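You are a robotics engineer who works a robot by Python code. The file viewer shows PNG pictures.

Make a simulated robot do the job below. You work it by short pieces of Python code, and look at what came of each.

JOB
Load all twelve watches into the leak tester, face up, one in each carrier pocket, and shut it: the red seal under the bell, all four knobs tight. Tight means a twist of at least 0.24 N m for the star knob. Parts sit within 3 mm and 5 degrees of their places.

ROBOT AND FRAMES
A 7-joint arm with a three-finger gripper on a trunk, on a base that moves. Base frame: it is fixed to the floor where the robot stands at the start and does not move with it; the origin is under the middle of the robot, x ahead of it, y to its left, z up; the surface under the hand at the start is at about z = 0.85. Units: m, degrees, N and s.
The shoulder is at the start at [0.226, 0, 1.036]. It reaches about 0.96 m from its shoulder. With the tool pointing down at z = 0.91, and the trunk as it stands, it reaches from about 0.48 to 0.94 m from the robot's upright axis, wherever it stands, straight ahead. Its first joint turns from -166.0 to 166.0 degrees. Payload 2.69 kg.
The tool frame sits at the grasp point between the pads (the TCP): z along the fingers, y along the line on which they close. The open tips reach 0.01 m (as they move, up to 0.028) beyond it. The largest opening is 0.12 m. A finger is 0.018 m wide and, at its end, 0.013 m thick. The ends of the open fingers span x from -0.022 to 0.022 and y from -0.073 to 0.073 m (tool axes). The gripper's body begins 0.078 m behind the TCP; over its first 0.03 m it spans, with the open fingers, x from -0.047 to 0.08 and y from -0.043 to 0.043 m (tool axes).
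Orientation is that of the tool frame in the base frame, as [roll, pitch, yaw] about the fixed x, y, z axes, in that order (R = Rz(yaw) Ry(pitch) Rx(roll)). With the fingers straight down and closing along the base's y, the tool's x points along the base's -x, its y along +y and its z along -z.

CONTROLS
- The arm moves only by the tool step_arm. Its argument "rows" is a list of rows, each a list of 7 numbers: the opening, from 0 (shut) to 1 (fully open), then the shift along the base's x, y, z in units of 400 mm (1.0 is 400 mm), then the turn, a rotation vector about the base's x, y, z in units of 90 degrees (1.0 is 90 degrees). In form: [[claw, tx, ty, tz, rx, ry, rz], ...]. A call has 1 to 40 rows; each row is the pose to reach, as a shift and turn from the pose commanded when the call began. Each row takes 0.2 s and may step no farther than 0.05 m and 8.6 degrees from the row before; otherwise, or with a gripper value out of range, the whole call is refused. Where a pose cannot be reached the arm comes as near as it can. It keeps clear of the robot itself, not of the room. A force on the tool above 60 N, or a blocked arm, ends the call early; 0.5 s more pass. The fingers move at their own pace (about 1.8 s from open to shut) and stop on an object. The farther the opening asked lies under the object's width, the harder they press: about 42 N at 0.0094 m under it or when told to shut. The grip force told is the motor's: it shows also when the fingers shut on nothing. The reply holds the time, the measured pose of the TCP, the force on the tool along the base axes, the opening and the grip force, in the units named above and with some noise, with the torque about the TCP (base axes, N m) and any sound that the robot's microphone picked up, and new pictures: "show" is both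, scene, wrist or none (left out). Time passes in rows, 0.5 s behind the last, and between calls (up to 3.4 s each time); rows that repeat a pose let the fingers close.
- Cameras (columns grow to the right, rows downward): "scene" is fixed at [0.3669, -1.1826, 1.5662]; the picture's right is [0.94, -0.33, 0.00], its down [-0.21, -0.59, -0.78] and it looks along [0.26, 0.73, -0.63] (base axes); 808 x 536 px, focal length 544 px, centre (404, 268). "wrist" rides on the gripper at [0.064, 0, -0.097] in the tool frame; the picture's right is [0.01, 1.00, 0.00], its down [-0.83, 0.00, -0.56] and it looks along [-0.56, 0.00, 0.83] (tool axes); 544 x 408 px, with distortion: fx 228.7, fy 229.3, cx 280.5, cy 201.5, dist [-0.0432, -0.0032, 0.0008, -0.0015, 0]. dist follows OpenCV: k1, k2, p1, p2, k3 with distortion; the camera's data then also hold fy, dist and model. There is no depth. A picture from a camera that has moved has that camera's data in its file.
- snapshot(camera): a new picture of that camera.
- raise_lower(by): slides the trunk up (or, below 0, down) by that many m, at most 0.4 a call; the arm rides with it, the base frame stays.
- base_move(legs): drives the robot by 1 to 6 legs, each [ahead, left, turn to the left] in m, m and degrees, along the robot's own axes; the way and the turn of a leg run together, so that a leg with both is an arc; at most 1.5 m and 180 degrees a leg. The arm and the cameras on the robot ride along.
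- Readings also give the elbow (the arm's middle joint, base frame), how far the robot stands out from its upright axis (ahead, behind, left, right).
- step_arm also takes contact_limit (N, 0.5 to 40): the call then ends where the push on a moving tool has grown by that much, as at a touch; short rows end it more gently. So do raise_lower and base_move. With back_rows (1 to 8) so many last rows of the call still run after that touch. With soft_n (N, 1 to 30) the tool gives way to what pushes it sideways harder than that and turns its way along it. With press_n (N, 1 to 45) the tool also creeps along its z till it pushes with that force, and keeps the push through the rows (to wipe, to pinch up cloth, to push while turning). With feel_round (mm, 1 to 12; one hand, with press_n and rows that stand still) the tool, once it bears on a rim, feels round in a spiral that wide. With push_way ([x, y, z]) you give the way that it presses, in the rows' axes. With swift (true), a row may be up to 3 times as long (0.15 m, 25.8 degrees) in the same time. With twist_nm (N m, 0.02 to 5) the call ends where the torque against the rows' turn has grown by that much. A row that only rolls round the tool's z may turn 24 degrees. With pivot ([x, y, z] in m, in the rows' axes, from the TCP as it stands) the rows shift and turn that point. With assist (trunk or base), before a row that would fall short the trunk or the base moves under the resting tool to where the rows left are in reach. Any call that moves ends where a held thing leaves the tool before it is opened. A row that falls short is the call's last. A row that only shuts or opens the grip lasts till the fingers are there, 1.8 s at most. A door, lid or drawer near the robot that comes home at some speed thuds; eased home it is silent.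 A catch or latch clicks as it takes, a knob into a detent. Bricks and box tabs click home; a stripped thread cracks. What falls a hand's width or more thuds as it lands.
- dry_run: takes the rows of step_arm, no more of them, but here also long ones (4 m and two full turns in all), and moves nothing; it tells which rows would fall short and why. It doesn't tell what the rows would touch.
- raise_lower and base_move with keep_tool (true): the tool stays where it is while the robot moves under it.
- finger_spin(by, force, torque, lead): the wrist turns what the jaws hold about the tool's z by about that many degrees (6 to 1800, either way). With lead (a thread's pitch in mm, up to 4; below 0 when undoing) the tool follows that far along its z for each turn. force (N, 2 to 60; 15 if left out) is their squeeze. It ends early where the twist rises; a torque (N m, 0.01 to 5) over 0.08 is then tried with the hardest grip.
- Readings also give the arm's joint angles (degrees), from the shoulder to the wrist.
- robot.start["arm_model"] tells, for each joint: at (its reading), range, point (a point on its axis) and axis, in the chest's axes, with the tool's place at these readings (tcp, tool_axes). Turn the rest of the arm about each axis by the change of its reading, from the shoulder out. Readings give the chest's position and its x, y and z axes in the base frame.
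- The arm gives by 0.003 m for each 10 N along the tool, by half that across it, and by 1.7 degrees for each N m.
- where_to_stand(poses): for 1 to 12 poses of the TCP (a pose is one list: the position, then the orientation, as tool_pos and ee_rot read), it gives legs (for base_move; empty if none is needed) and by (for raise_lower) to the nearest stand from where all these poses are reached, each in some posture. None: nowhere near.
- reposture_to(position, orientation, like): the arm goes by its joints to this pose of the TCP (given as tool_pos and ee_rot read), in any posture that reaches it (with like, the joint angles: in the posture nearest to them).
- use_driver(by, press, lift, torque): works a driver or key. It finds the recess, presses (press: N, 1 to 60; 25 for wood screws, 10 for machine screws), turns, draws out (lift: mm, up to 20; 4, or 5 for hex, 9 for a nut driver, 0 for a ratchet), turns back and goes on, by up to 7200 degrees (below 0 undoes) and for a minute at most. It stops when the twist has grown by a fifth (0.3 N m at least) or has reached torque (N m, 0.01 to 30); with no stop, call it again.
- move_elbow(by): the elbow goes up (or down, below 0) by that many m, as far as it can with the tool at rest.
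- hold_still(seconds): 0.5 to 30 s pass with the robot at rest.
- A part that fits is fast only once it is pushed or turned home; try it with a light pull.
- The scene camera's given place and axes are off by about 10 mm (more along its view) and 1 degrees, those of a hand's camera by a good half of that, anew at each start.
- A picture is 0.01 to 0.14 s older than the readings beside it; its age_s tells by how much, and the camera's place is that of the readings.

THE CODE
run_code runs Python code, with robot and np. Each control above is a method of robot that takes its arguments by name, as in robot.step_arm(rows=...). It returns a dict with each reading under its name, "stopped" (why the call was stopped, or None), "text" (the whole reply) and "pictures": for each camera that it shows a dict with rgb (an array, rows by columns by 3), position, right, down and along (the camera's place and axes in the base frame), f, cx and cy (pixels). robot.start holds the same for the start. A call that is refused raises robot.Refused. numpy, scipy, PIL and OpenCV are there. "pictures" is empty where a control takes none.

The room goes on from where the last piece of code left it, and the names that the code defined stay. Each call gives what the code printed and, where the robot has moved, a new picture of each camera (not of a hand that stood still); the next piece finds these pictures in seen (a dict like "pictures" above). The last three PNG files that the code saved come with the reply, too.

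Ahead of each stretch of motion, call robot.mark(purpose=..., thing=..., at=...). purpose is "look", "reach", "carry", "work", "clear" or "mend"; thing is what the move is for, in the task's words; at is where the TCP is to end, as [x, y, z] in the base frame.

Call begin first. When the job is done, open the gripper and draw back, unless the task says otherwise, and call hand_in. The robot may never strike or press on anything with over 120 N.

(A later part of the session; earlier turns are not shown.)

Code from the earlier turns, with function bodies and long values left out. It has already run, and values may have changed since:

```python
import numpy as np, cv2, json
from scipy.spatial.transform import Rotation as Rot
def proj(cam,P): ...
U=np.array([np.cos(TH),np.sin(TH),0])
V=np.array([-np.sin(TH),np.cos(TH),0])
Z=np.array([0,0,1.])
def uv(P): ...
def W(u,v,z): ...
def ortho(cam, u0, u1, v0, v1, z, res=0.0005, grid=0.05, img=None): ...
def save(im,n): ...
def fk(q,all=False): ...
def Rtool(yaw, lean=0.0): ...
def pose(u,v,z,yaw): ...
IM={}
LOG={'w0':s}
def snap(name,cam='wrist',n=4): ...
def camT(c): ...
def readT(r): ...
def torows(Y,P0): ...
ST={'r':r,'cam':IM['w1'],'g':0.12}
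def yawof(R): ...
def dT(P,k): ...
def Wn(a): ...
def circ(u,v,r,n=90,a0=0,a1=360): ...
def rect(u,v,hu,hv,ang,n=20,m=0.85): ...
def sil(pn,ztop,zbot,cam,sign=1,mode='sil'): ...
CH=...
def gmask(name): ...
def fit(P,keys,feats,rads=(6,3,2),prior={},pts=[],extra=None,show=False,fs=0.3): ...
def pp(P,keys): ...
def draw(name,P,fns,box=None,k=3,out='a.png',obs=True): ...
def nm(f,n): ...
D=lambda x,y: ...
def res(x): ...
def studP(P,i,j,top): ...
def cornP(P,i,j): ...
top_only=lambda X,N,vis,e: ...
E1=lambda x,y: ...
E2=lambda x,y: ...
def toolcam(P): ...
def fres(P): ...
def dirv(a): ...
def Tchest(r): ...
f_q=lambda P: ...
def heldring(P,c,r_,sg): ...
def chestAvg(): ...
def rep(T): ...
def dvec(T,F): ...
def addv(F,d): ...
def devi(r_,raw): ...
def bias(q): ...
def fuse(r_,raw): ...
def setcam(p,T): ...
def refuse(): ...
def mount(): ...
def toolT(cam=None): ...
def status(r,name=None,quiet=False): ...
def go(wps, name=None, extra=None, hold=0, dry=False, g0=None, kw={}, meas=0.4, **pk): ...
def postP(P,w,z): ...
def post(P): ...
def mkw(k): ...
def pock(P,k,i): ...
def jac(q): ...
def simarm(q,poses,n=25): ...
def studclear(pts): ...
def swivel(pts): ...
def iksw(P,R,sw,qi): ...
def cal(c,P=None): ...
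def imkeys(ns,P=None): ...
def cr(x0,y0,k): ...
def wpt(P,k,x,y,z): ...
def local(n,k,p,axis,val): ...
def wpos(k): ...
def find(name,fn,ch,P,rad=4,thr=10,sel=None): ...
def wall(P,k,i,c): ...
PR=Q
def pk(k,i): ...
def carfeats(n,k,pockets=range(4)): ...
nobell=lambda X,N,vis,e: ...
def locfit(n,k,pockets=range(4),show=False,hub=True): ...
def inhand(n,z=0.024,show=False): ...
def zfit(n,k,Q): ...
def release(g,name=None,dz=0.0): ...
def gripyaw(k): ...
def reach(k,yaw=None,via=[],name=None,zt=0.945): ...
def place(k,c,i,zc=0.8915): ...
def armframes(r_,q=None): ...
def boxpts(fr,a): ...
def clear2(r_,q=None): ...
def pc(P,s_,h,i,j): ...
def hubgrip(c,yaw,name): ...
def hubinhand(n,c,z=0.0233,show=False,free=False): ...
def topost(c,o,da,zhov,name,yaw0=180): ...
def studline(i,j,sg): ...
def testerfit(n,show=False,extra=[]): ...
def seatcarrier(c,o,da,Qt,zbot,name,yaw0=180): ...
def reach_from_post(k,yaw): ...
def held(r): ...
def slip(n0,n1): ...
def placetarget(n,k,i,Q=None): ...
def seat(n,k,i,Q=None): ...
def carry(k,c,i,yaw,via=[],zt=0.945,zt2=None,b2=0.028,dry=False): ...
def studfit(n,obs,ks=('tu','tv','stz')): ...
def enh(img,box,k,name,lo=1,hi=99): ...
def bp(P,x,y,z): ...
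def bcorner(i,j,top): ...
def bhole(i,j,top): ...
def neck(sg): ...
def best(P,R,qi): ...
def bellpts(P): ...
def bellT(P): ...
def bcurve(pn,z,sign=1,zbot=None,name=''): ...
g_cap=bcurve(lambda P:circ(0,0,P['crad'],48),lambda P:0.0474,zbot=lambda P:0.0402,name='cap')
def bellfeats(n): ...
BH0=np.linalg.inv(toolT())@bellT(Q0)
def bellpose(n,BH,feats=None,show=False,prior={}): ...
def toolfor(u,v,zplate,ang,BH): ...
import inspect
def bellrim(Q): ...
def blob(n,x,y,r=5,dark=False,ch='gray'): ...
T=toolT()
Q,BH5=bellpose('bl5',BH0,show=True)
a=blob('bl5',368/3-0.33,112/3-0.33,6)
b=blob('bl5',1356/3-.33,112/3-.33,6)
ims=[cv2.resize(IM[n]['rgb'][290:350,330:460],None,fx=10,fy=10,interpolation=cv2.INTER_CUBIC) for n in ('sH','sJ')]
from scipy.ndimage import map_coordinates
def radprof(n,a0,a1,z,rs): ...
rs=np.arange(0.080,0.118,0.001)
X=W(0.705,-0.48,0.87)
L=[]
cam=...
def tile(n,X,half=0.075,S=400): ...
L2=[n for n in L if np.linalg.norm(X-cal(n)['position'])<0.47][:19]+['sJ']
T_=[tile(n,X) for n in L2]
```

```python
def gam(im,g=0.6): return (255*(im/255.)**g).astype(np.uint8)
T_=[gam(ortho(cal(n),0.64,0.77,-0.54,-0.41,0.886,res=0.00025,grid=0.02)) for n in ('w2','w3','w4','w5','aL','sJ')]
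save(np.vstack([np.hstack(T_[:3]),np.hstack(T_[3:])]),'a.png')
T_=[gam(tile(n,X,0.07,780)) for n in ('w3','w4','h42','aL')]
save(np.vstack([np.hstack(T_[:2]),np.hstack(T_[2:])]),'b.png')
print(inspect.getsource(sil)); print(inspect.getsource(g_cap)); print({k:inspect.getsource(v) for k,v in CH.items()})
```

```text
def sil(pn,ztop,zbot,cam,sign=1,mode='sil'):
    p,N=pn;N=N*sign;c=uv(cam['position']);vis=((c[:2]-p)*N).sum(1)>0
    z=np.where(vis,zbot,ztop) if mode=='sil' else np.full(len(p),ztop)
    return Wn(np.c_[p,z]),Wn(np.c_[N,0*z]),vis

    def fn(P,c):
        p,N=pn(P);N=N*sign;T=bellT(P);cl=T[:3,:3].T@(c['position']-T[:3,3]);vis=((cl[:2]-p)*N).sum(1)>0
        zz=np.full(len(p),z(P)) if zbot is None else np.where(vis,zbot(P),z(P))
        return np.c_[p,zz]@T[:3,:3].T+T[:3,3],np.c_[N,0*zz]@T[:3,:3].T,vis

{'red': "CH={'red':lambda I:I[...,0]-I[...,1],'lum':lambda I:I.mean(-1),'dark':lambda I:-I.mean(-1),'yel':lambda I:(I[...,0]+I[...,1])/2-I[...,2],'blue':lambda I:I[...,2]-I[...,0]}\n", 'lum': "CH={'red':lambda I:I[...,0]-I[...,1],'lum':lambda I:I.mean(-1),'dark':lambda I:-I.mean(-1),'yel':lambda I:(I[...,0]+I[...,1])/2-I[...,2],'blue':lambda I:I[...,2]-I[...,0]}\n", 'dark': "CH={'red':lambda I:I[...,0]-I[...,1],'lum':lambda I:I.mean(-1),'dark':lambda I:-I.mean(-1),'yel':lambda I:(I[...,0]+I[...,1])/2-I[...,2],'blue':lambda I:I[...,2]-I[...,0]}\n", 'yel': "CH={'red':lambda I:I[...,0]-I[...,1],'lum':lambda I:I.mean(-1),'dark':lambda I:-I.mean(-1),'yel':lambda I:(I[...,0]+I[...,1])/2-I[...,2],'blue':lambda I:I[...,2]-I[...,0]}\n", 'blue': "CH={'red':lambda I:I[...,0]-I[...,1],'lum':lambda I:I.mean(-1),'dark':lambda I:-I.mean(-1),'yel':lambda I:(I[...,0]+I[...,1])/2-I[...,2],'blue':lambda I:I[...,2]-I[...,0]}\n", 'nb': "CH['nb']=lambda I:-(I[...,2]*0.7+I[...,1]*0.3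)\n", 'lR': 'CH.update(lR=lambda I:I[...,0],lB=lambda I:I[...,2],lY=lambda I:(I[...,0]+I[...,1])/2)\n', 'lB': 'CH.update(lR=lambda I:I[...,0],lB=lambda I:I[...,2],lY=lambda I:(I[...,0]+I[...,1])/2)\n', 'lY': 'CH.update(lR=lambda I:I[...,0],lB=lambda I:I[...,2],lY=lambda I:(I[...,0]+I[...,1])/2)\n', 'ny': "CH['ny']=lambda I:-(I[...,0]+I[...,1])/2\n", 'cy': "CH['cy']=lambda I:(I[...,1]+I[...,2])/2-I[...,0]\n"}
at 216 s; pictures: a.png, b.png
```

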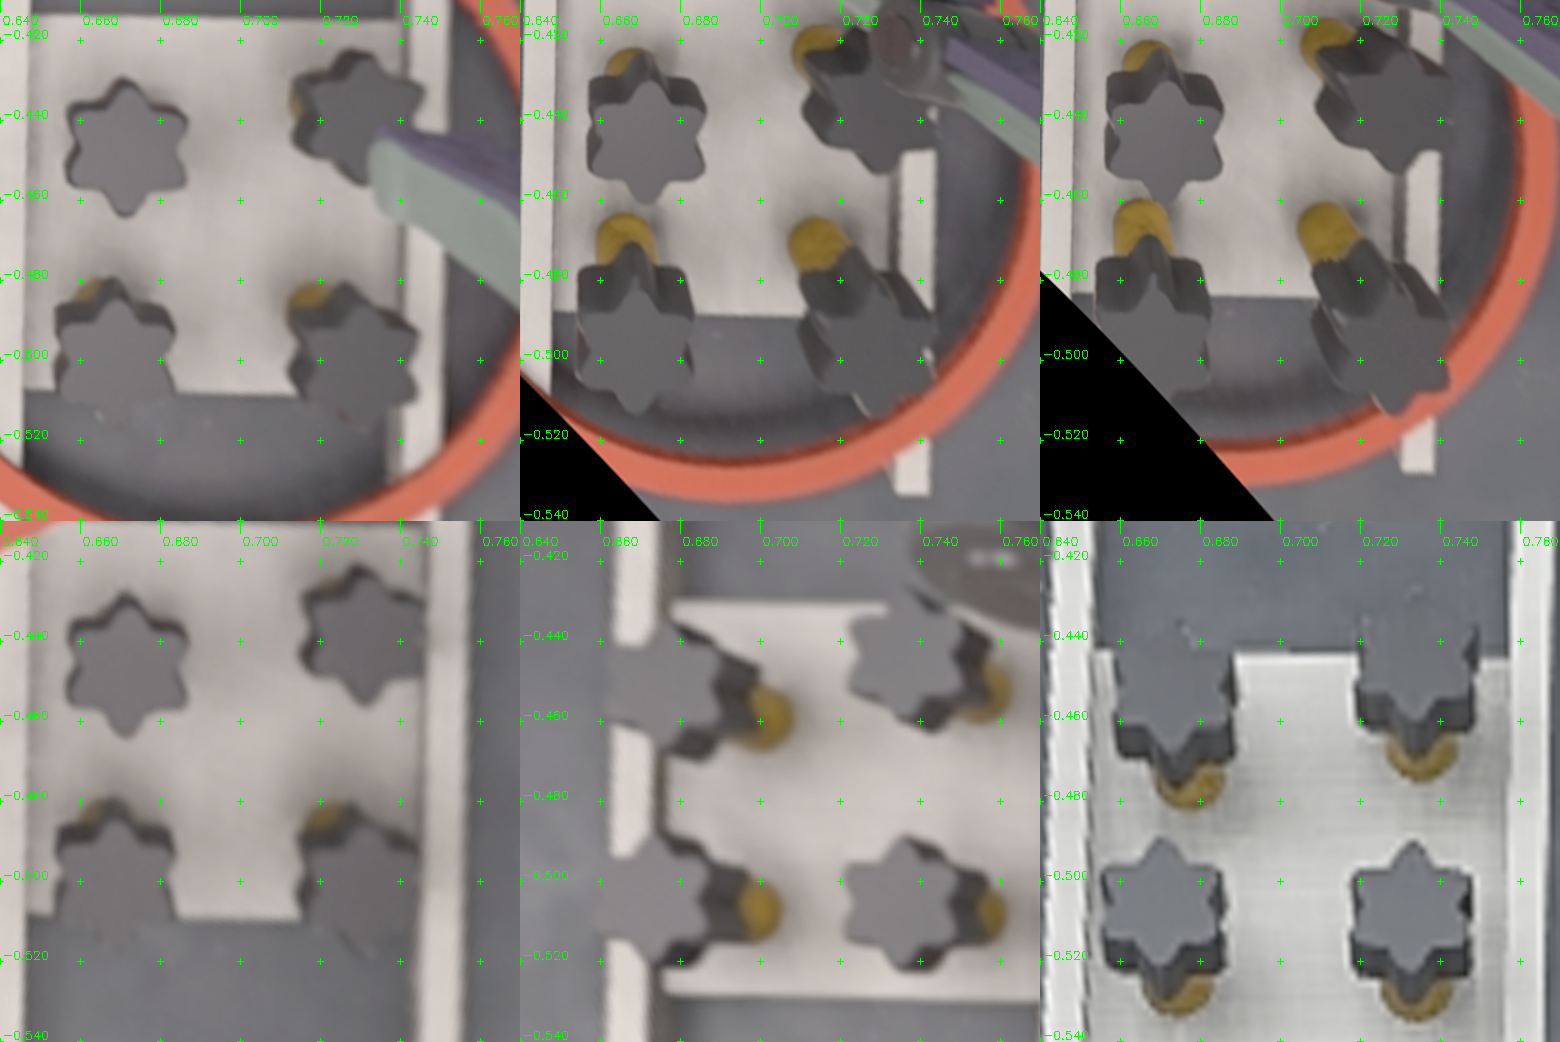

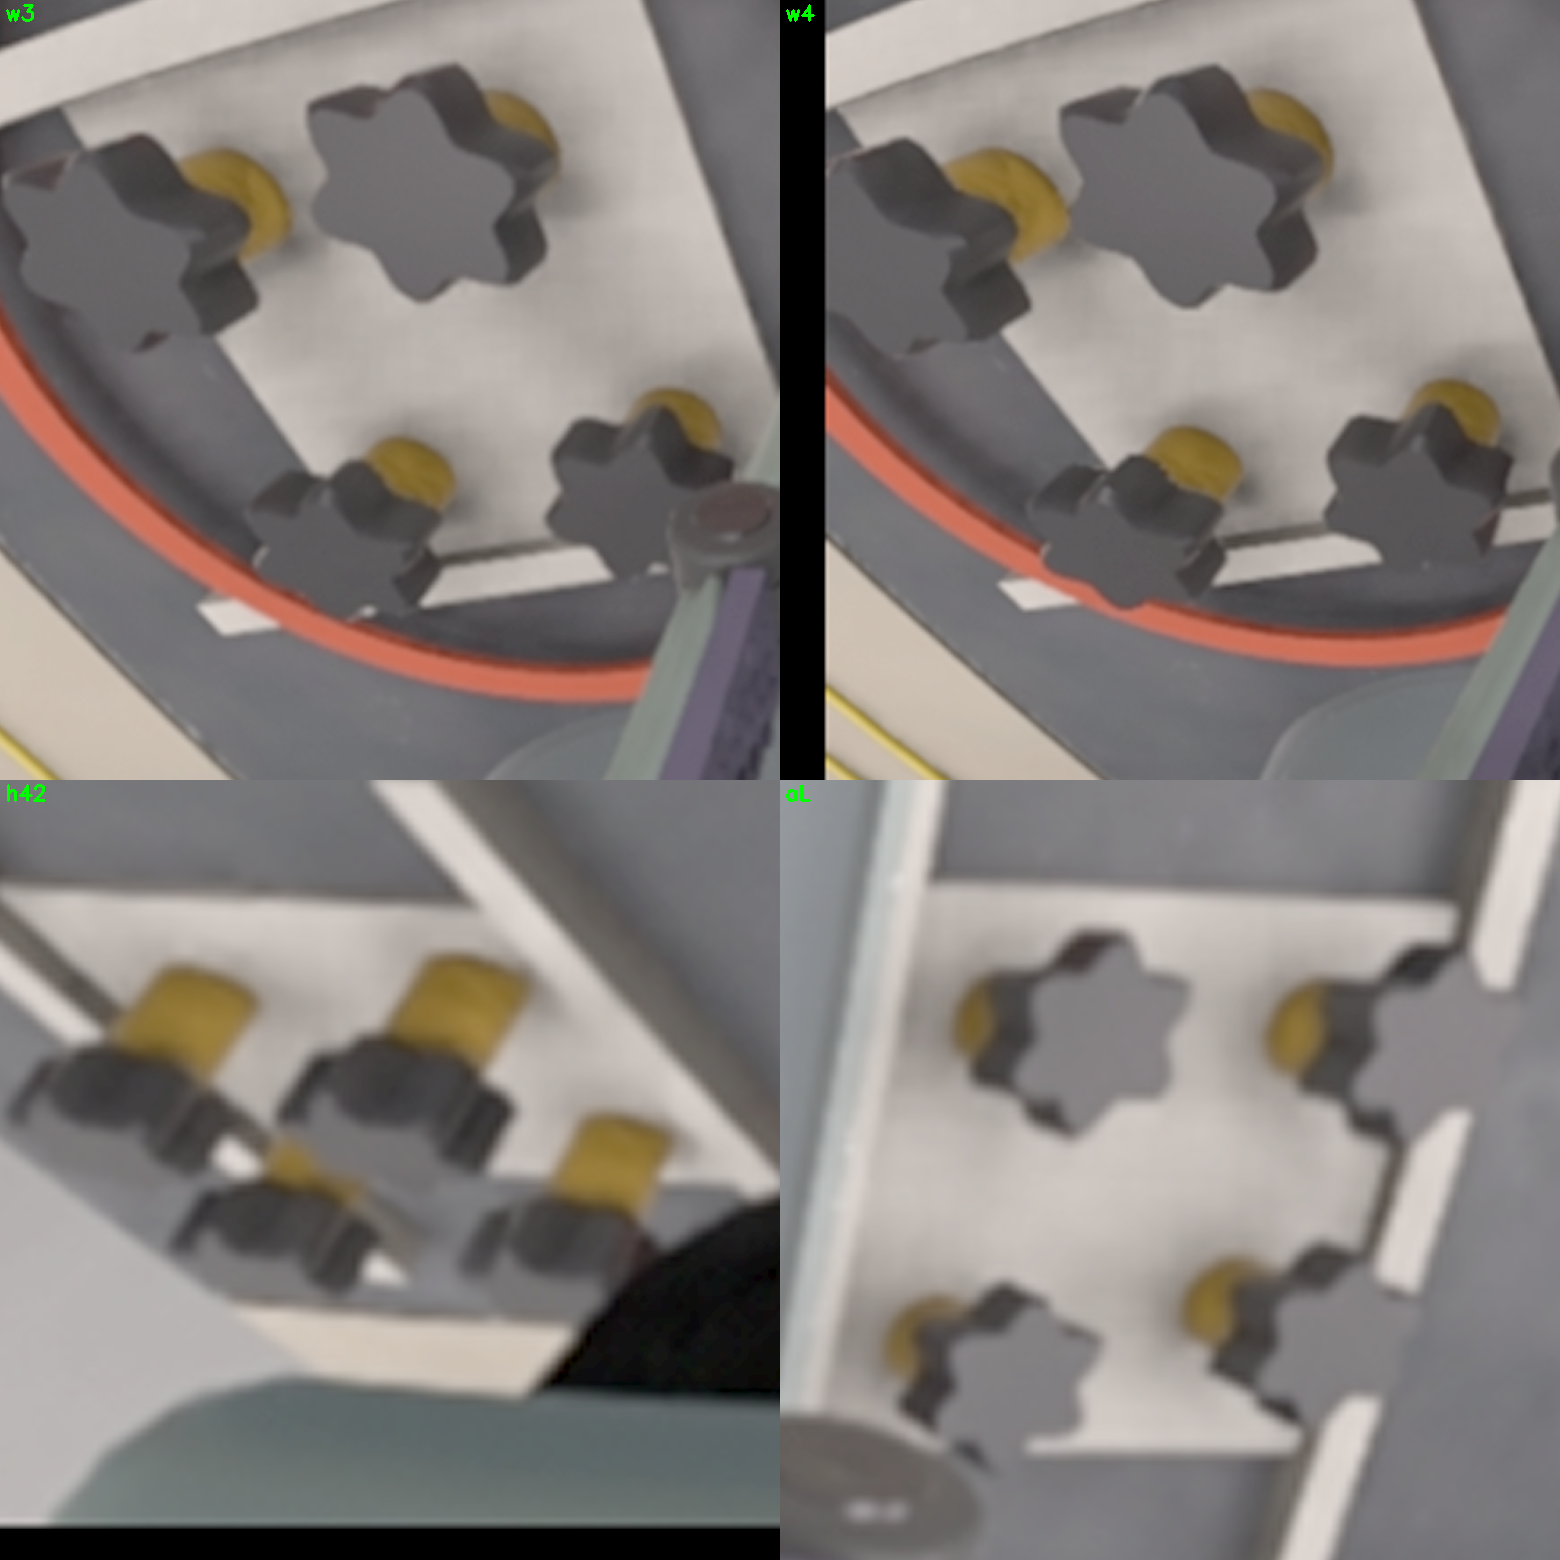

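```python
def starr(P,th): return P['kRv']+(P['kR']-P['kRv'])*np.abs(np.cos(3*th))**P['kp']
def knobT(P,k):
    T=np.eye(4);Rm=np.c_[U,V,Z]@Rot.from_rotvec([P.get('kx%s'%k,0),P.get('ky%s'%k,0),0]).as_matrix()@Rot.from_euler('z',P['ka%s'%k]).as_matrix()
    T[:3,:3]=Rm;top=W(P['ku%s'%k],P['kv%s'%k],P.get('kz%s'%k,P['kzt']));T[:3,3]=top;return T   # origin: centre of the top face
def hitknob(P,T,c,X,hub=True,star=True):
    # does the segment camera->beyond X pass through the knob?
    Ti=np.linalg.inv(T);cl=Ti[:3,:3]@c+Ti[:3,3];Xl=X@Ti[:3,:3].T+Ti[:3,3];d=Xl-cl;h=np.zeros(len(X),bool)
    if star:
        for z in np.linspace(0,-P['kS'],14):
            q=cl+d*((z-cl[2])/d[:,2])[:,None];h|=np.hypot(q[:,0],q[:,1])<starr(P,np.arctan2(q[:,1],q[:,0]))
    if hub:
        for z in np.linspace(-P['kS'],-P['kH'],14):
            q=cl+d*((z-cl[2])/d[:,2])[:,None];h|=np.hypot(q[:,0],q[:,1])<P['khr']
    return h
THS=np.radians(np.arange(0,360,5.)+2.5)
def starpn(P):
    r=starr(P,THS);p=np.c_[r*np.cos(THS),r*np.sin(THS)];t2=THS+1e-3;r2=starr(P,t2);t=np.c_[r2*np.cos(t2),r2*np.sin(t2)]-p;t/=np.linalg.norm(t,axis=1)[:,None];return p,np.c_[t[:,1],-t[:,0]]
def mk(k,kind):
    def fn(P,c):
        T=knobT(P,k);cl=T[:3,:3].T@(c['position']-T[:3,3])
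        if kind in('sil','top'):
            p,N=starpn(P);vis=((cl[:2]-p)*N).sum(1)>0
            z=np.where(vis,-P['kS'],0) if kind=='sil' else np.zeros(len(p))
        elif kind=='hub':
            p,N=circ(0,0,P['khr'],36);vis=((cl[:2]-p)*N).sum(1)>0;z=np.full(len(p),-P['kH'])
        elif kind=='hs':
            dd=np.linalg.norm(cl[:2]);a0=np.arctan2(cl[1],cl[0]);da=np.arccos(min(1,P['khr']/dd));a=np.repeat([a0+da,a0-da],8)
            N=np.c_[np.cos(a),np.sin(a)];p=N*P['khr'];z=np.tile(np.linspace(-P['kH']+0.002,-P['kS']-0.001,8),2);vis=np.ones(16,bool)
        return np.c_[p,z]@T[:3,:3].T+T[:3,3],np.c_[N,0*z]@T[:3,:3].T,vis
    fn.nm='%s%s'%(kind,k)
    if kind=='hs': fn.vertical=True
    return fn
KF={(k,kind):mk(k,kind) for k in (1,2,3,4,'h') for kind in('sil','top','hub','hs')}
def kfeats(n,k,P,others=(),thr=10,kinds=('sil','top','hub','hs')):
    c=cal(n,P)['position'];T=knobT(P,k);To=[knobT(P,o) for o in others]
    def oth(X): 
        h=np.zeros(len(X),bool)
        for t in To: h|=hitknob(P,t,c,X)
        return h
    F={'sil':(n,KF[k,'sil'],'dark',thr,lambda X,N,vis,e:~hitknob(P,T,c,X+0.0012*N)&~hitknob(P,T,c,X+0.0025*N)&~oth(X+0.002*N)),
       'top':(n,KF[k,'top'],'lum',4,lambda X,N,vis,e:vis&hitknob(P,T,c,X+0.002*N,hub=False)&~oth(X)),
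       'hub':(n,KF[k,'hub'],'nb',thr,lambda X,N,vis,e:vis&~hitknob(P,T,c,X-0.002*N,hub=False)&~oth(X)),
       'hs':(n,KF[k,'hs'],'nb',thr,lambda X,N,vis,e:~hitknob(P,T,c,X-0.001*N+[0,0,0.002],hub=False)&~oth(X))}
    return [F[x] for x in kinds]
PK=dict(PR);PK.update(kzt=0.881,kH=0.030,kS=0.012,kR=0.0176,kRv=0.0132,kp=1.6,khr=0.0095,
 ku1=0.672,kv1=-0.449,ku2=0.733,kv2=-0.4415,ku3=0.669,kv3=-0.504,ku4=0.732,kv4=-0.504,ka1=np.pi/2,ka2=np.pi/2,ka3=np.pi/2,ka4=np.pi/2)
names=['w2','w3','w4','w5','aL','gL','h42','h31','sJ']
keys=['kzt','kH','kS','kR','kRv','kp','khr']+[a+str(k) for k in(1,2,3,4) for a in('ku','kv','ka')]
for it,rads in enumerate([(4,),(3,),(2,),(2,)]):
    fe=sum([kfeats(n,k,PK,[o for o in(1,2,3,4) if o!=k]) for n in names for k in(1,2,3,4)],[])
    PK=fit(PK,keys,fe,rads=rads,prior={'kp':(1.6,0.5)})
    print({k:round(float(PK[k]),4) for k in keys})
def drawk(n,P,ks,X,half=0.07,k=None):
    cam=cal(n,P);p=proj(cam,X)[0];h=int(half*cam['f']/((X-cam['position'])@cam['along']));H,Wd=IM[n]['rgb'].shape[:2]
    x0=int(np.clip(p[0]-h,0,Wd-2*h));y0=int(np.clip(p[1]-h,0,H-2*h))
    im=draw(n,P,[KF[k_,kind] for k_ in ks for kind in('sil','top','hub','hs')],box=(x0,y0,x0+2*h,y0+2*h),k=780/(2*h),out=None);return gam(cv2.resize(im,(780,780)),0.7)
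T_=[drawk(n,PK,(1,2,3,4),X) for n in ('w3','w2','h42','aL')]
save(np.vstack([np.hstack(T_[:2]),np.hstack(T_[2:])]),'b.png')
```

```text
{'kzt': 0.8822, 'kH': 0.0308, 'kS': 0.0129, 'kR': 0.0167, 'kRv': 0.0121, 'kp': 2.0086, 'khr': 0.0096, 'ku1': 0.6722, 'kv1': -0.4486, 'ka1': 1.5454, 'ku2': 0.7334, 'kv2': -0.441, 'ka2': 1.5563, 'ku3': 0.6692, 'kv3': -0.5028, 'ka3': 1.5416, 'ku4': 0.7322, 'kv4': -0.504, 'ka4': 1.5602}
{'kzt': 0.8822, 'kH': 0.0308, 'kS': 0.0131, 'kR': 0.0167, 'kRv': 0.0123, 'kp': 2.4406, 'khr': 0.0097, 'ku1': 0.6722, 'kv1': -0.4486, 'ka1': 1.5408, 'ku2': 0.7335, 'kv2': -0.441, 'ka2': 1.5519, 'ku3': 0.6692, 'kv3': -0.5028, 'ka3': 1.5441, 'ku4': 0.7322, 'kv4': -0.504, 'ka4': 1.5589}
{'kzt': 0.8822, 'kH': 0.0307, 'kS': 0.0131, 'kR': 0.0166, 'kRv': 0.0123, 'kp': 2.4766, 'khr': 0.0097, 'ku1': 0.6722, 'kv1': -0.4486, 'ka1': 1.5432, 'ku2': 0.7335, 'kv2': -0.441, 'ka2': 1.5509, 'ku3': 0.6692, 'kv3': -0.5028, 'ka3': 1.5471, 'ku4': 0.7322, 'kv4': -0.504, 'ka4': 1.5588}
{'kzt': 0.8822, 'kH': 0.0307, 'kS': 0.0131, 'kR': 0.0166, 'kRv': 0.0123, 'kp': 2.4611, 'khr': 0.0097, 'ku1': 0.6723, 'kv1': -0.4486, 'ka1': 1.543, 'ku2': 0.7335, 'kv2': -0.441, 'ka2': 1.5507, 'ku3': 0.6692, 'kv3': -0.5028, 'ka3': 1.5475, 'ku4': 0.7322, 'kv4': -0.504, 'ka4': 1.5584}
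at 216 s; pictures: b.png
```

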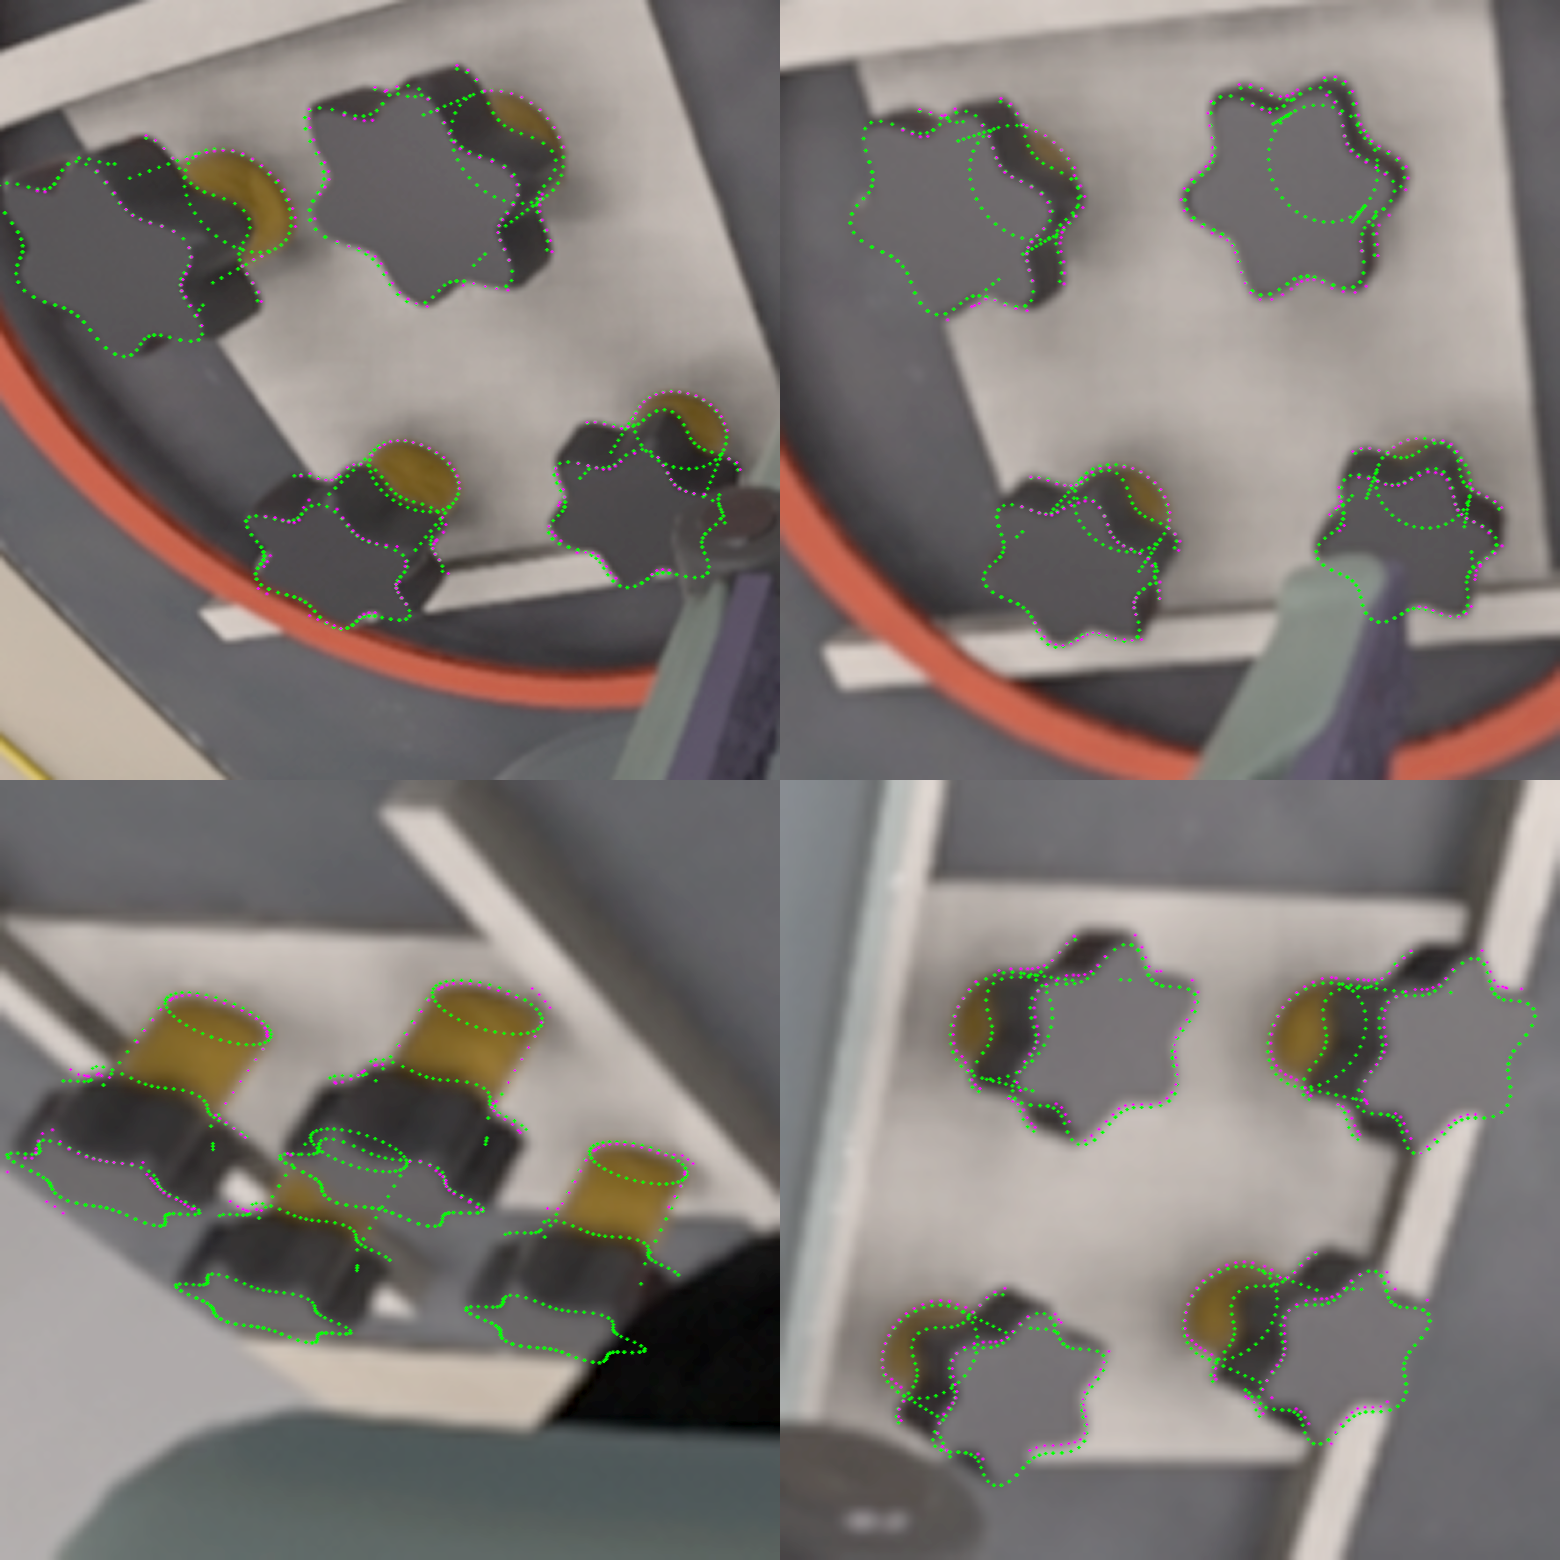

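```python
print(ST['r']['text'])
print(robot.start['arm_model'])
for n in ['w2','w3','w4','w5','aL','gL','gW','gB','gY']: print(n,LOG[n]['joint angles'] if n in LOG else None,uv(LOG[n]['elbow']).round(3) if n in LOG else None,uv(LOG[n]['tool_pos']).round(3) if n in LOG else None, LOG[n]['chest position'] if n in LOG else None)
```

```text
clock: 215.9
tool_pos: [0.6051, -0.4263, 1.0517]
ee_rot: [-179.7, -10.9, -112.5]
force: [2.8, -0.3, -0.8]
mean force: [3.55, -0.82, -0.58]
torque: [0.02, 0.16, -0.09]
finger_gap: 0.0363
grasp_force: 42.2
joint angles: [-61.7, 105.1, 53.4, 123.8, 52.1, 99.1, 17.7]
elbow: [0.6155, -0.049, 1.1419]
joints allow a turn about the tool's z of: [160.0, -60.0]
trunk travel left (down, up): [-0.609, 0.004]
robot x, y, heading: [0.1278, -0.1725, -20.6]
stands out: [0.582, 0.306, 0.354, 0.306]
chest position: [0.2436, -0.2186, 1.0304]
chest axes: [[0.9353, -0.3539, -0.0003], [0.3539, 0.9353, -0.0001], [0.0003, -0.0001, 1.0]]
{'at': [-64.96, 120.89, 61.76, 87.75, 56.55, 115.16, 141.42], 'range': [[-164.0, 164.0], [-66.0, 124.0], [-147.0, 147.0], [2.0, 147.0], [-164.0, 164.0], [-115.0, 115.0], [-172.0, 172.0]], 'point': [[0.1, 0.0, 0.1], [0.1, 0.0, 0.0], [0.1392, 0.084, 0.0554], [0.2553, 0.259, 0.1992], [0.3488, 0.2225, 0.2657], [0.5224, 0.0849, 0.37], [0.5224, 0.0847, 0.3]], 'axis': [[0.0, 0.0, -1.0], [0.906, -0.4233, 0.0], [0.3632, 0.7775, 0.5134], [0.6201, 0.2096, -0.756], [0.7091, -0.562, 0.4258], [0.6219, 0.7831, -0.002], [-0.0007, -0.002, -1.0]], 'slides': [False, False, False, False, False, False, False], 'tcp': [0.5222, 0.0844, 0.1346], 'tool_axes': [[-1.0, -0.0022, 0.0007], [-0.0022, 1.0, -0.002], [-0.0007, -0.002, -1.0]]}
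w2 [-17.5, 110.8, 74.1, 112.2, 64.6, 95.9, 87.3] [ 0.732 -0.047  1.17 ] [ 0.71  -0.407  0.99 ] [0.2432, -0.2185, 1.0365]
w3 [-22.3, 103.4, 81.0, 119.9, 73.8, 90.8, 93.6] [ 0.742 -0.012  1.126] [ 0.721 -0.376  0.905] [0.2432, -0.2185, 1.0365]
w4 [-21.7, 102.4, 83.5, 120.5, 76.2, 89.5, 93.0] [ 0.744 -0.015  1.116] [ 0.721 -0.377  0.887] [0.2432, -0.2185, 1.0365]
w5 [-21.7, 115.1, 63.4, 105.6, 57.6, 106.3, 97.9] [ 0.715 -0.028  1.202] [ 0.719 -0.367  1.086] [0.2432, -0.2185, 1.0365]
aL [0.5, 115.1, 87.7, 58.8, 64.1, 94.8, 27.9] [ 0.729 -0.155  1.187] [ 0.921 -0.488  1.057] [0.244, -0.2192, 1.0339]
gL [-2.1, 111.8, 89.0, 65.3, 65.9, 89.9, 25.8] [ 0.74  -0.135  1.168] [ 0.922 -0.487  1.008] [0.244, -0.2192, 1.0339]
gW [-23.2, 104.2, 93.0, 76.7, 75.8, 90.5, -50.1] [ 0.739 -0.01   1.122] [ 0.985 -0.274  0.898] [0.2446, -0.2178, 1.0352]
gB [-39.8, 96.9, 84.0, 70.3, 85.5, 97.8, 150.1] [0.701 0.089 1.079] [ 1.026 -0.066  0.897] [0.245, -0.2188, 1.0332]
gY [-52.8, 100.4, 90.7, 58.8, 80.7, 94.8, 0.9] [0.649 0.147 1.094] [1.008 0.141 0.896] [0.2442, -0.218, 1.0333]
at 216 s; pictures: none, as the robot has not moved
```

```python
def segd(X,a,b):
    t=np.clip((X-a)@(b-a)/((b-a)@(b-a)),0,1);return np.linalg.norm(X-(a+t[:,None]*(b-a)),axis=1)
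HT=np.array([W(0.717+0.0187*np.cos(a),-0.182+0.0187*np.sin(a),1.0587) for a in np.linspace(0,6.28,16)])
KT={(i,j):np.array([studP(PR,i,j,1)*[1,1,0]+[0.017*np.cos(a),0.017*np.sin(a),1.042] for a in np.linspace(0,6.28,12)]) for i in(-1,1) for j in(-1,1)}
def clear(pts):
    o={}
    for nm,X_ in [('handle',HT)]+list(KT.items()): o[nm]=round(float(min(segd(X_,pts[1],pts[3]).min(),segd(X_,pts[3],pts[5]).min())),3)
    return o
for n in ['w2','w3','w4','w5','aL','gL','gW','bl2','bl5']:
    T_,pts=fk(LOG[n]['joint angles'],True);print(n,'swivel %.1f'%swivel(pts))
for k in (1,2,3,4):
    for sw in (70,80,90,100):
        q,pts,e=iksw(W(PK['ku%d'%k],PK['kv%d'%k],0.894),Rtool(88.7),sw,[-15,105,83,120,76,90,0])
        print(k,sw,q.round(0),'elbow',uv(pts[3]).round(3),'wrist',uv(pts[5]).round(3),'e %.4f'%e,clear(pts))
def drawarm(n,r_):
    fr=armframes(r_);pts=[f[0] for f in fr];cur=[]
    for a,b in[(1,3),(3,5)]:
        ax=pts[b]-pts[a];L=np.linalg.norm(ax);ax/=L;c=cal(n)['position']
        for t in np.linspace(0,1,25):
            p=pts[a]+ax*L*t;s=np.cross(ax,p-c);s/=np.linalg.norm(s)
            cur+= [p,p+0.04*s,p-0.04*s,p+0.06*s,p-0.06*s]
    return draw(n,PR,[np.array(cur)],box=(180,0,560,280),k=3.5,out=None,obs=False)
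save(drawarm('sE',LOG['uL']),'a.png');save(drawarm('s5',LOG['w5']),'b.png')
```

```text
w2 swivel 80.4
w3 swivel 82.6
w4 swivel 82.3
w5 swivel 83.5
aL swivel 79.0
gL swivel 78.6
gW swivel 78.8
bl2 swivel 96.6
bl5 swivel 93.0
1 70 [ -9. 114.  89. 117.  68.  81. -14.] elbow [ 0.736 -0.096  1.176] wrist [ 0.672 -0.449  1.129] e 0.0000 {'handle': 0.102, (-1, -1): 0.122, (-1, 1): 0.076, (1, -1): 0.134, (1, 1): 0.141}
1 80 [ -9. 105.  84. 117.  74.  89. -17.] elbow [ 0.753 -0.096  1.129] wrist [ 0.672 -0.449  1.129] e 0.0000 {'handle': 0.07, (-1, -1): 0.107, (-1, 1): 0.047, (1, -1): 0.108, (1, 1): 0.092}
1 90 [ -8.  97.  79. 117.  79.  97. -19.] elbow [ 0.764 -0.102  1.08 ] wrist [ 0.672 -0.449  1.129] e 0.0000 {'handle': 0.033, (-1, -1): 0.093, (-1, 1): 0.018, (1, -1): 0.081, (1, 1): 0.043}
1 100 [ -6.  89.  74. 117.  84. 105. -20.] elbow [ 0.768 -0.114  1.031] wrist [ 0.672 -0.449  1.129] e 0.0000 {'handle': 0.012, (-1, -1): 0.081, (-1, 1): 0.011, (1, -1): 0.059, (1, 1): 0.022}
2 70 [-12. 113.  91. 110.  68.  81.  -4.] elbow [ 0.737 -0.082  1.172] wrist [ 0.734 -0.441  1.129] e 0.0000 {'handle': 0.099, (-1, -1): 0.137, (-1, 1): 0.073, (1, -1): 0.116, (1, 1): 0.135}
2 80 [-12. 105.  86. 110.  74.  89.  -7.] elbow [ 0.753 -0.08   1.126] wrist [ 0.734 -0.441  1.129] e 0.0000 {'handle': 0.07, (-1, -1): 0.126, (-1, 1): 0.046, (1, -1): 0.094, (1, 1): 0.09}
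2 90 [-11.  97.  80. 110.  80.  97.  -9.] elbow [ 0.763 -0.084  1.08 ] wrist [ 0.734 -0.441  1.129] e 0.0000 {'handle': 0.039, (-1, -1): 0.116, (-1, 1): 0.018, (1, -1): 0.07, (1, 1): 0.045}
2 100 [ -9.  89.  74. 110.  86. 105. -10.] elbow [ 0.767 -0.094  1.033] wrist [ 0.734 -0.441  1.129] e 0.0000 {'handle': 0.023, (-1, -1): 0.108, (-1, 1): 0.01, (1, -1): 0.046, (1, 1): 0.019}
3 70 [ -0. 113.  92. 108.  68.  81. -15.] elbow [ 0.738 -0.15   1.171] wrist [ 0.669 -0.503  1.129] e 0.0000 {'handle': 0.094, (-1, -1): 0.13, (-1, 1): 0.079, (1, -1): 0.132, (1, 1): 0.143}
3 80 [  0. 105.  86. 108.  75.  89. -17.] elbow [ 0.753 -0.151  1.126] wrist [ 0.669 -0.503  1.129] e 0.0000 {'handle': 0.057, (-1, -1): 0.113, (-1, 1): 0.054, (1, -1): 0.1, (1, 1): 0.099}
3 90 [  1.  97.  80. 108.  80.  97. -19.] elbow [ 0.762 -0.157  1.08 ] wrist [ 0.669 -0.503  1.129] e 0.0000 {'handle': 0.019, (-1, -1): 0.097, (-1, 1): 0.033, (1, -1): 0.068, (1, 1): 0.063}
3 100 [  3.  89.  74. 108.  86. 105. -20.] elbow [ 0.764 -0.167  1.034] wrist [ 0.669 -0.503  1.129] e 0.0000 {'handle': 0.026, (-1, -1): 0.087, (-1, 1): 0.035, (1, -1): 0.044, (1, 1): 0.059}
4 70 [ -1. 112.  94. 100.  69.  82.  -5.] elbow [ 0.74  -0.144  1.165] wrist [ 0.732 -0.504  1.129] e 0.0000 {'handle': 0.09, (-1, -1): 0.134, (-1, 1): 0.074, (1, -1): 0.118, (1, 1): 0.135}
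4 80 [ -1. 105.  88. 100.  75.  90.  -8.] elbow [ 0.754 -0.143  1.123] wrist [ 0.732 -0.504  1.129] e 0.0000 {'handle': 0.057, (-1, -1): 0.122, (-1, 1): 0.05, (1, -1): 0.09, (1, 1): 0.093}
4 90 [ -0.  97.  81. 100.  81.  97.  -9.] elbow [ 0.763 -0.147  1.08 ] wrist [ 0.732 -0.504  1.129] e 0.0000 {'handle': 0.025, (-1, -1): 0.111, (-1, 1): 0.029, (1, -1): 0.06, (1, 1): 0.057}
4 100 [  1.  90.  75. 100.  88. 105. -10.] elbow [ 0.765 -0.156  1.037] wrist [ 0.732 -0.504  1.129] e 0.0000 {'handle': 0.026, (-1, -1): 0.103, (-1, 1): 0.028, (1, -1): 0.033, (1, 1): 0.048}
at 216 s; pictures: a.png, b.png
```

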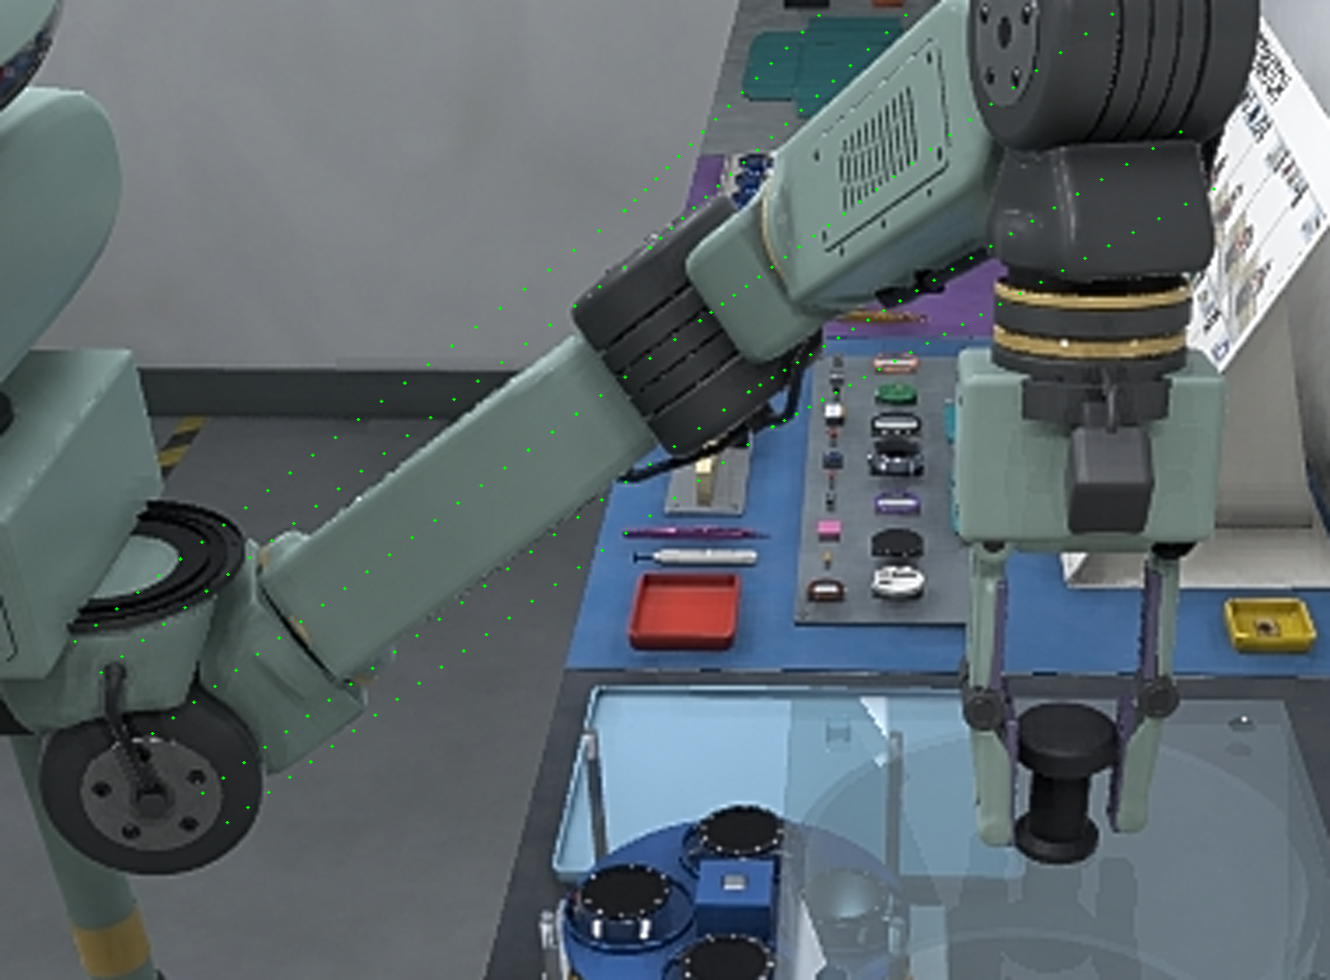

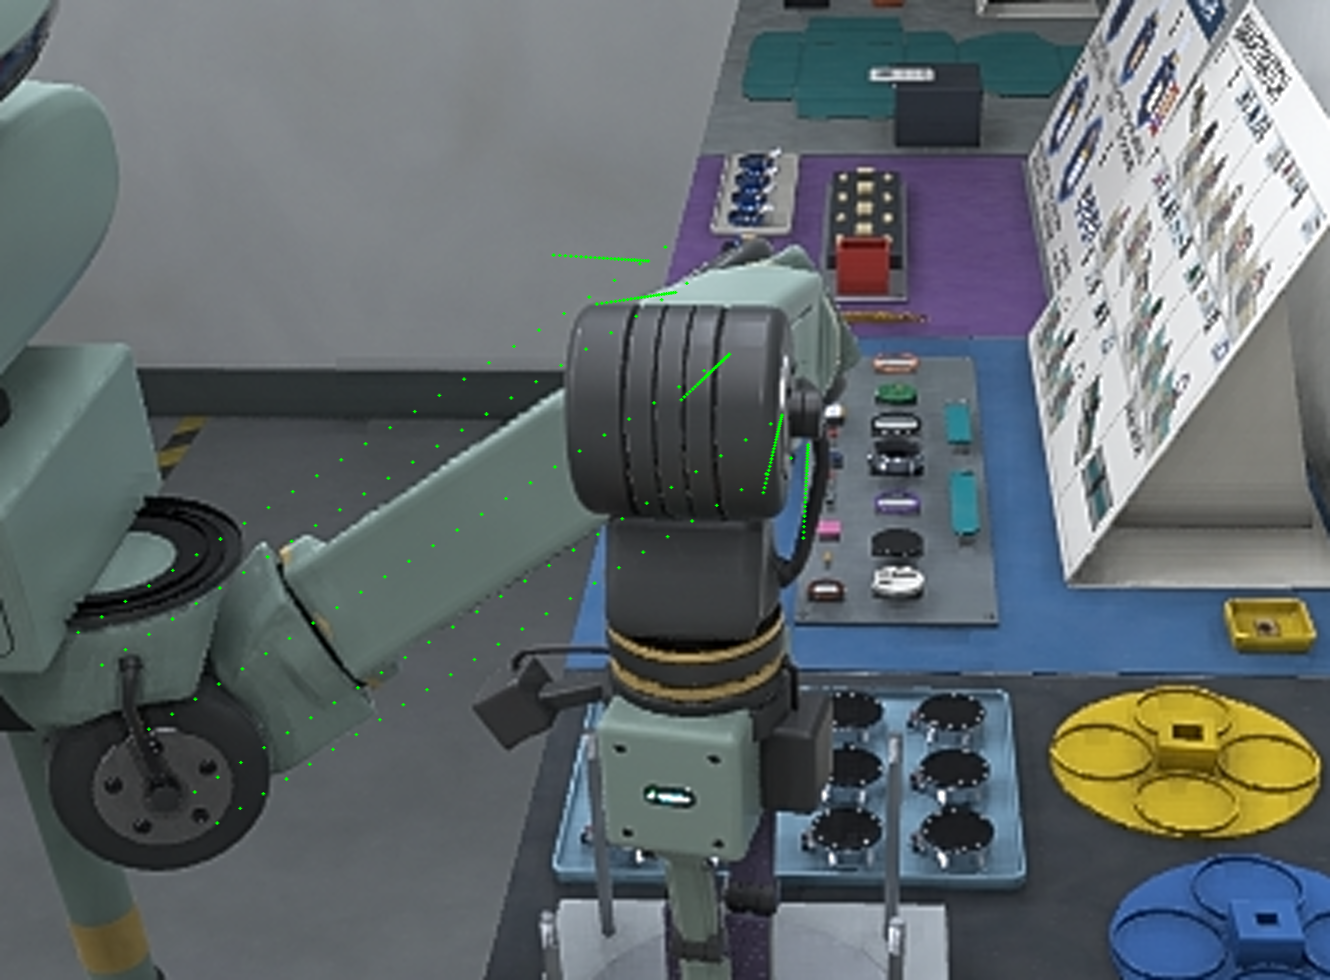

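```python
def iksw2(P,R,sw,qi,du,dv):
    q,pts,e=iksw(P-du*U-dv*V,R,sw,qi);return q,pts+du*U+dv*V,e
PLT=np.array([W(0.717+a,-0.182+b,1.0103) for a in np.linspace(-0.101,0.101,9) for b in np.linspace(-0.101,0.101,9)])
def clr(pts): return min(min(clear(pts).values()),segd(PLT,pts[1],pts[3]).min(),segd(PLT,pts[3],pts[5]).min())
print('shoulder',uv(armframes(ST['r'])[1][0]))
for du,dv in [(0,-0.2),(0,-0.3),(-0.06,-0.25),(-0.06,-0.3),(-0.06,-0.36),(-0.1,-0.3),(-0.1,-0.36),(0,-0.36)]:
    out=[]
    for sw in (70,85,100,110):
        c=[];Q_=[]
        for k in (1,2,3,4):
            q,pts,e=iksw2(W(PK['ku%d'%k],PK['kv%d'%k],0.894),Rtool(88.7),sw,[-45,105,83,120,76,90,0],du,dv);c.append(clr(pts));Q_.append(q)
        c2=[];Q2=[]
        for i in(-1,1):
            for j in(-1,1):
                for z in (1.053,1.12):
                    q,pts,e=iksw2(studP(PR,i,j,1)*[1,1,0]+[0,0,z],Rtool(88.7),sw,[-65,105,53,120,56,100,20],du,dv);c2.append(clr(pts));Q2.append(q)
        Q_=np.array(Q_+Q2)
        if sw==85: rng=(Q_.min(0).round(0),Q_.max(0).round(0))
        out.append((sw,round(min(c),3),round(min(c2),3)))
    print(du,dv,out,'\n    ',rng)
T_=[ortho(cal(n),-0.4,0.7,-1.1,0.1,0.0,res=0.002,grid=0.2) for n in ('bl0','bl1','bl5','w2','w5','sJ')]
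save(np.vstack([np.hstack(T_[:3]),np.hstack(T_[3:])]),'a.png')
```

```text
shoulder [ 0.4058 -0.1163  1.0304]
0 -0.2 [(70, 0.096, 0.187), (85, 0.044, 0.144), (100, 0.003, 0.09), (110, np.float64(0.005), 0.05)] 
     (array([-113.,  101.,   40.,   91.,   38.,   92.,  -11.]), array([-34., 117.,  79., 140.,  75., 111.,  72.]))
0 -0.3 [(70, 0.115, 0.201), (85, 0.066, 0.174), (100, 0.017, 0.114), (110, np.float64(0.004), 0.072)] 
     (array([-115.,  101.,   46.,   79.,   43.,   92.,    2.]), array([-53., 118.,  77., 145.,  73., 112.,  90.]))
-0.06 -0.25 [(70, 0.112, 0.209), (85, 0.07, 0.168), (100, 0.013, 0.112), (110, np.float64(0.005), 0.072)] 
     (array([-104.,  101.,   50.,   74.,   47.,   92.,    4.]), array([-42., 118.,  81., 133.,  76., 112.,  81.]))
-0.06 -0.3 [(70, 0.113, 0.208), (85, 0.069, 0.177), (100, 0.009, 0.126), (110, np.float64(0.002), 0.091)] 
     (array([-105.,  101.,   52.,   66.,   49.,   92.,   10.]), array([-50., 118.,  80., 135.,  75., 113.,  90.]))
-0.06 -0.36 [(70, 0.118, 0.206), (85, 0.072, 0.179), (100, 0.012, 0.148), (110, np.float64(0.007), 0.122)] 
     (array([-104.,  101.,   56.,   54.,   52.,   92.,   19.]), array([-59., 118.,  81., 135.,  75., 113., 101.]))
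-0.1 -0.3 [(70, 0.113, 0.204), (85, 0.069, 0.176), (100, 0.01, 0.138), (110, np.float64(0.003), 0.108)] 
     (array([-98., 101.,  56.,  55.,  52.,  92.,  15.]), array([-47., 118.,  82., 128.,  77., 113.,  94.]))
-0.1 -0.36 [(70, 0.119, 0.2), (85, 0.078, 0.18), (100, 0.03, 0.147), (110, np.float64(0.019), 0.122)] 
     (array([-97., 101.,  59.,  40.,  55.,  92.,  23.]), array([-56., 118.,  84., 128.,  76., 114., 106.]))
0 -0.36 [(70, 0.118, 0.211), (85, 0.07, 0.18), (100, 0.006, 0.139), (110, 0.002, 0.103)] 
     (array([-114.,  101.,   50.,   69.,   47.,   92.,   14.]), array([-64., 118.,  77., 145.,  73., 112., 100.]))
at 216 s; pictures: a.png
```

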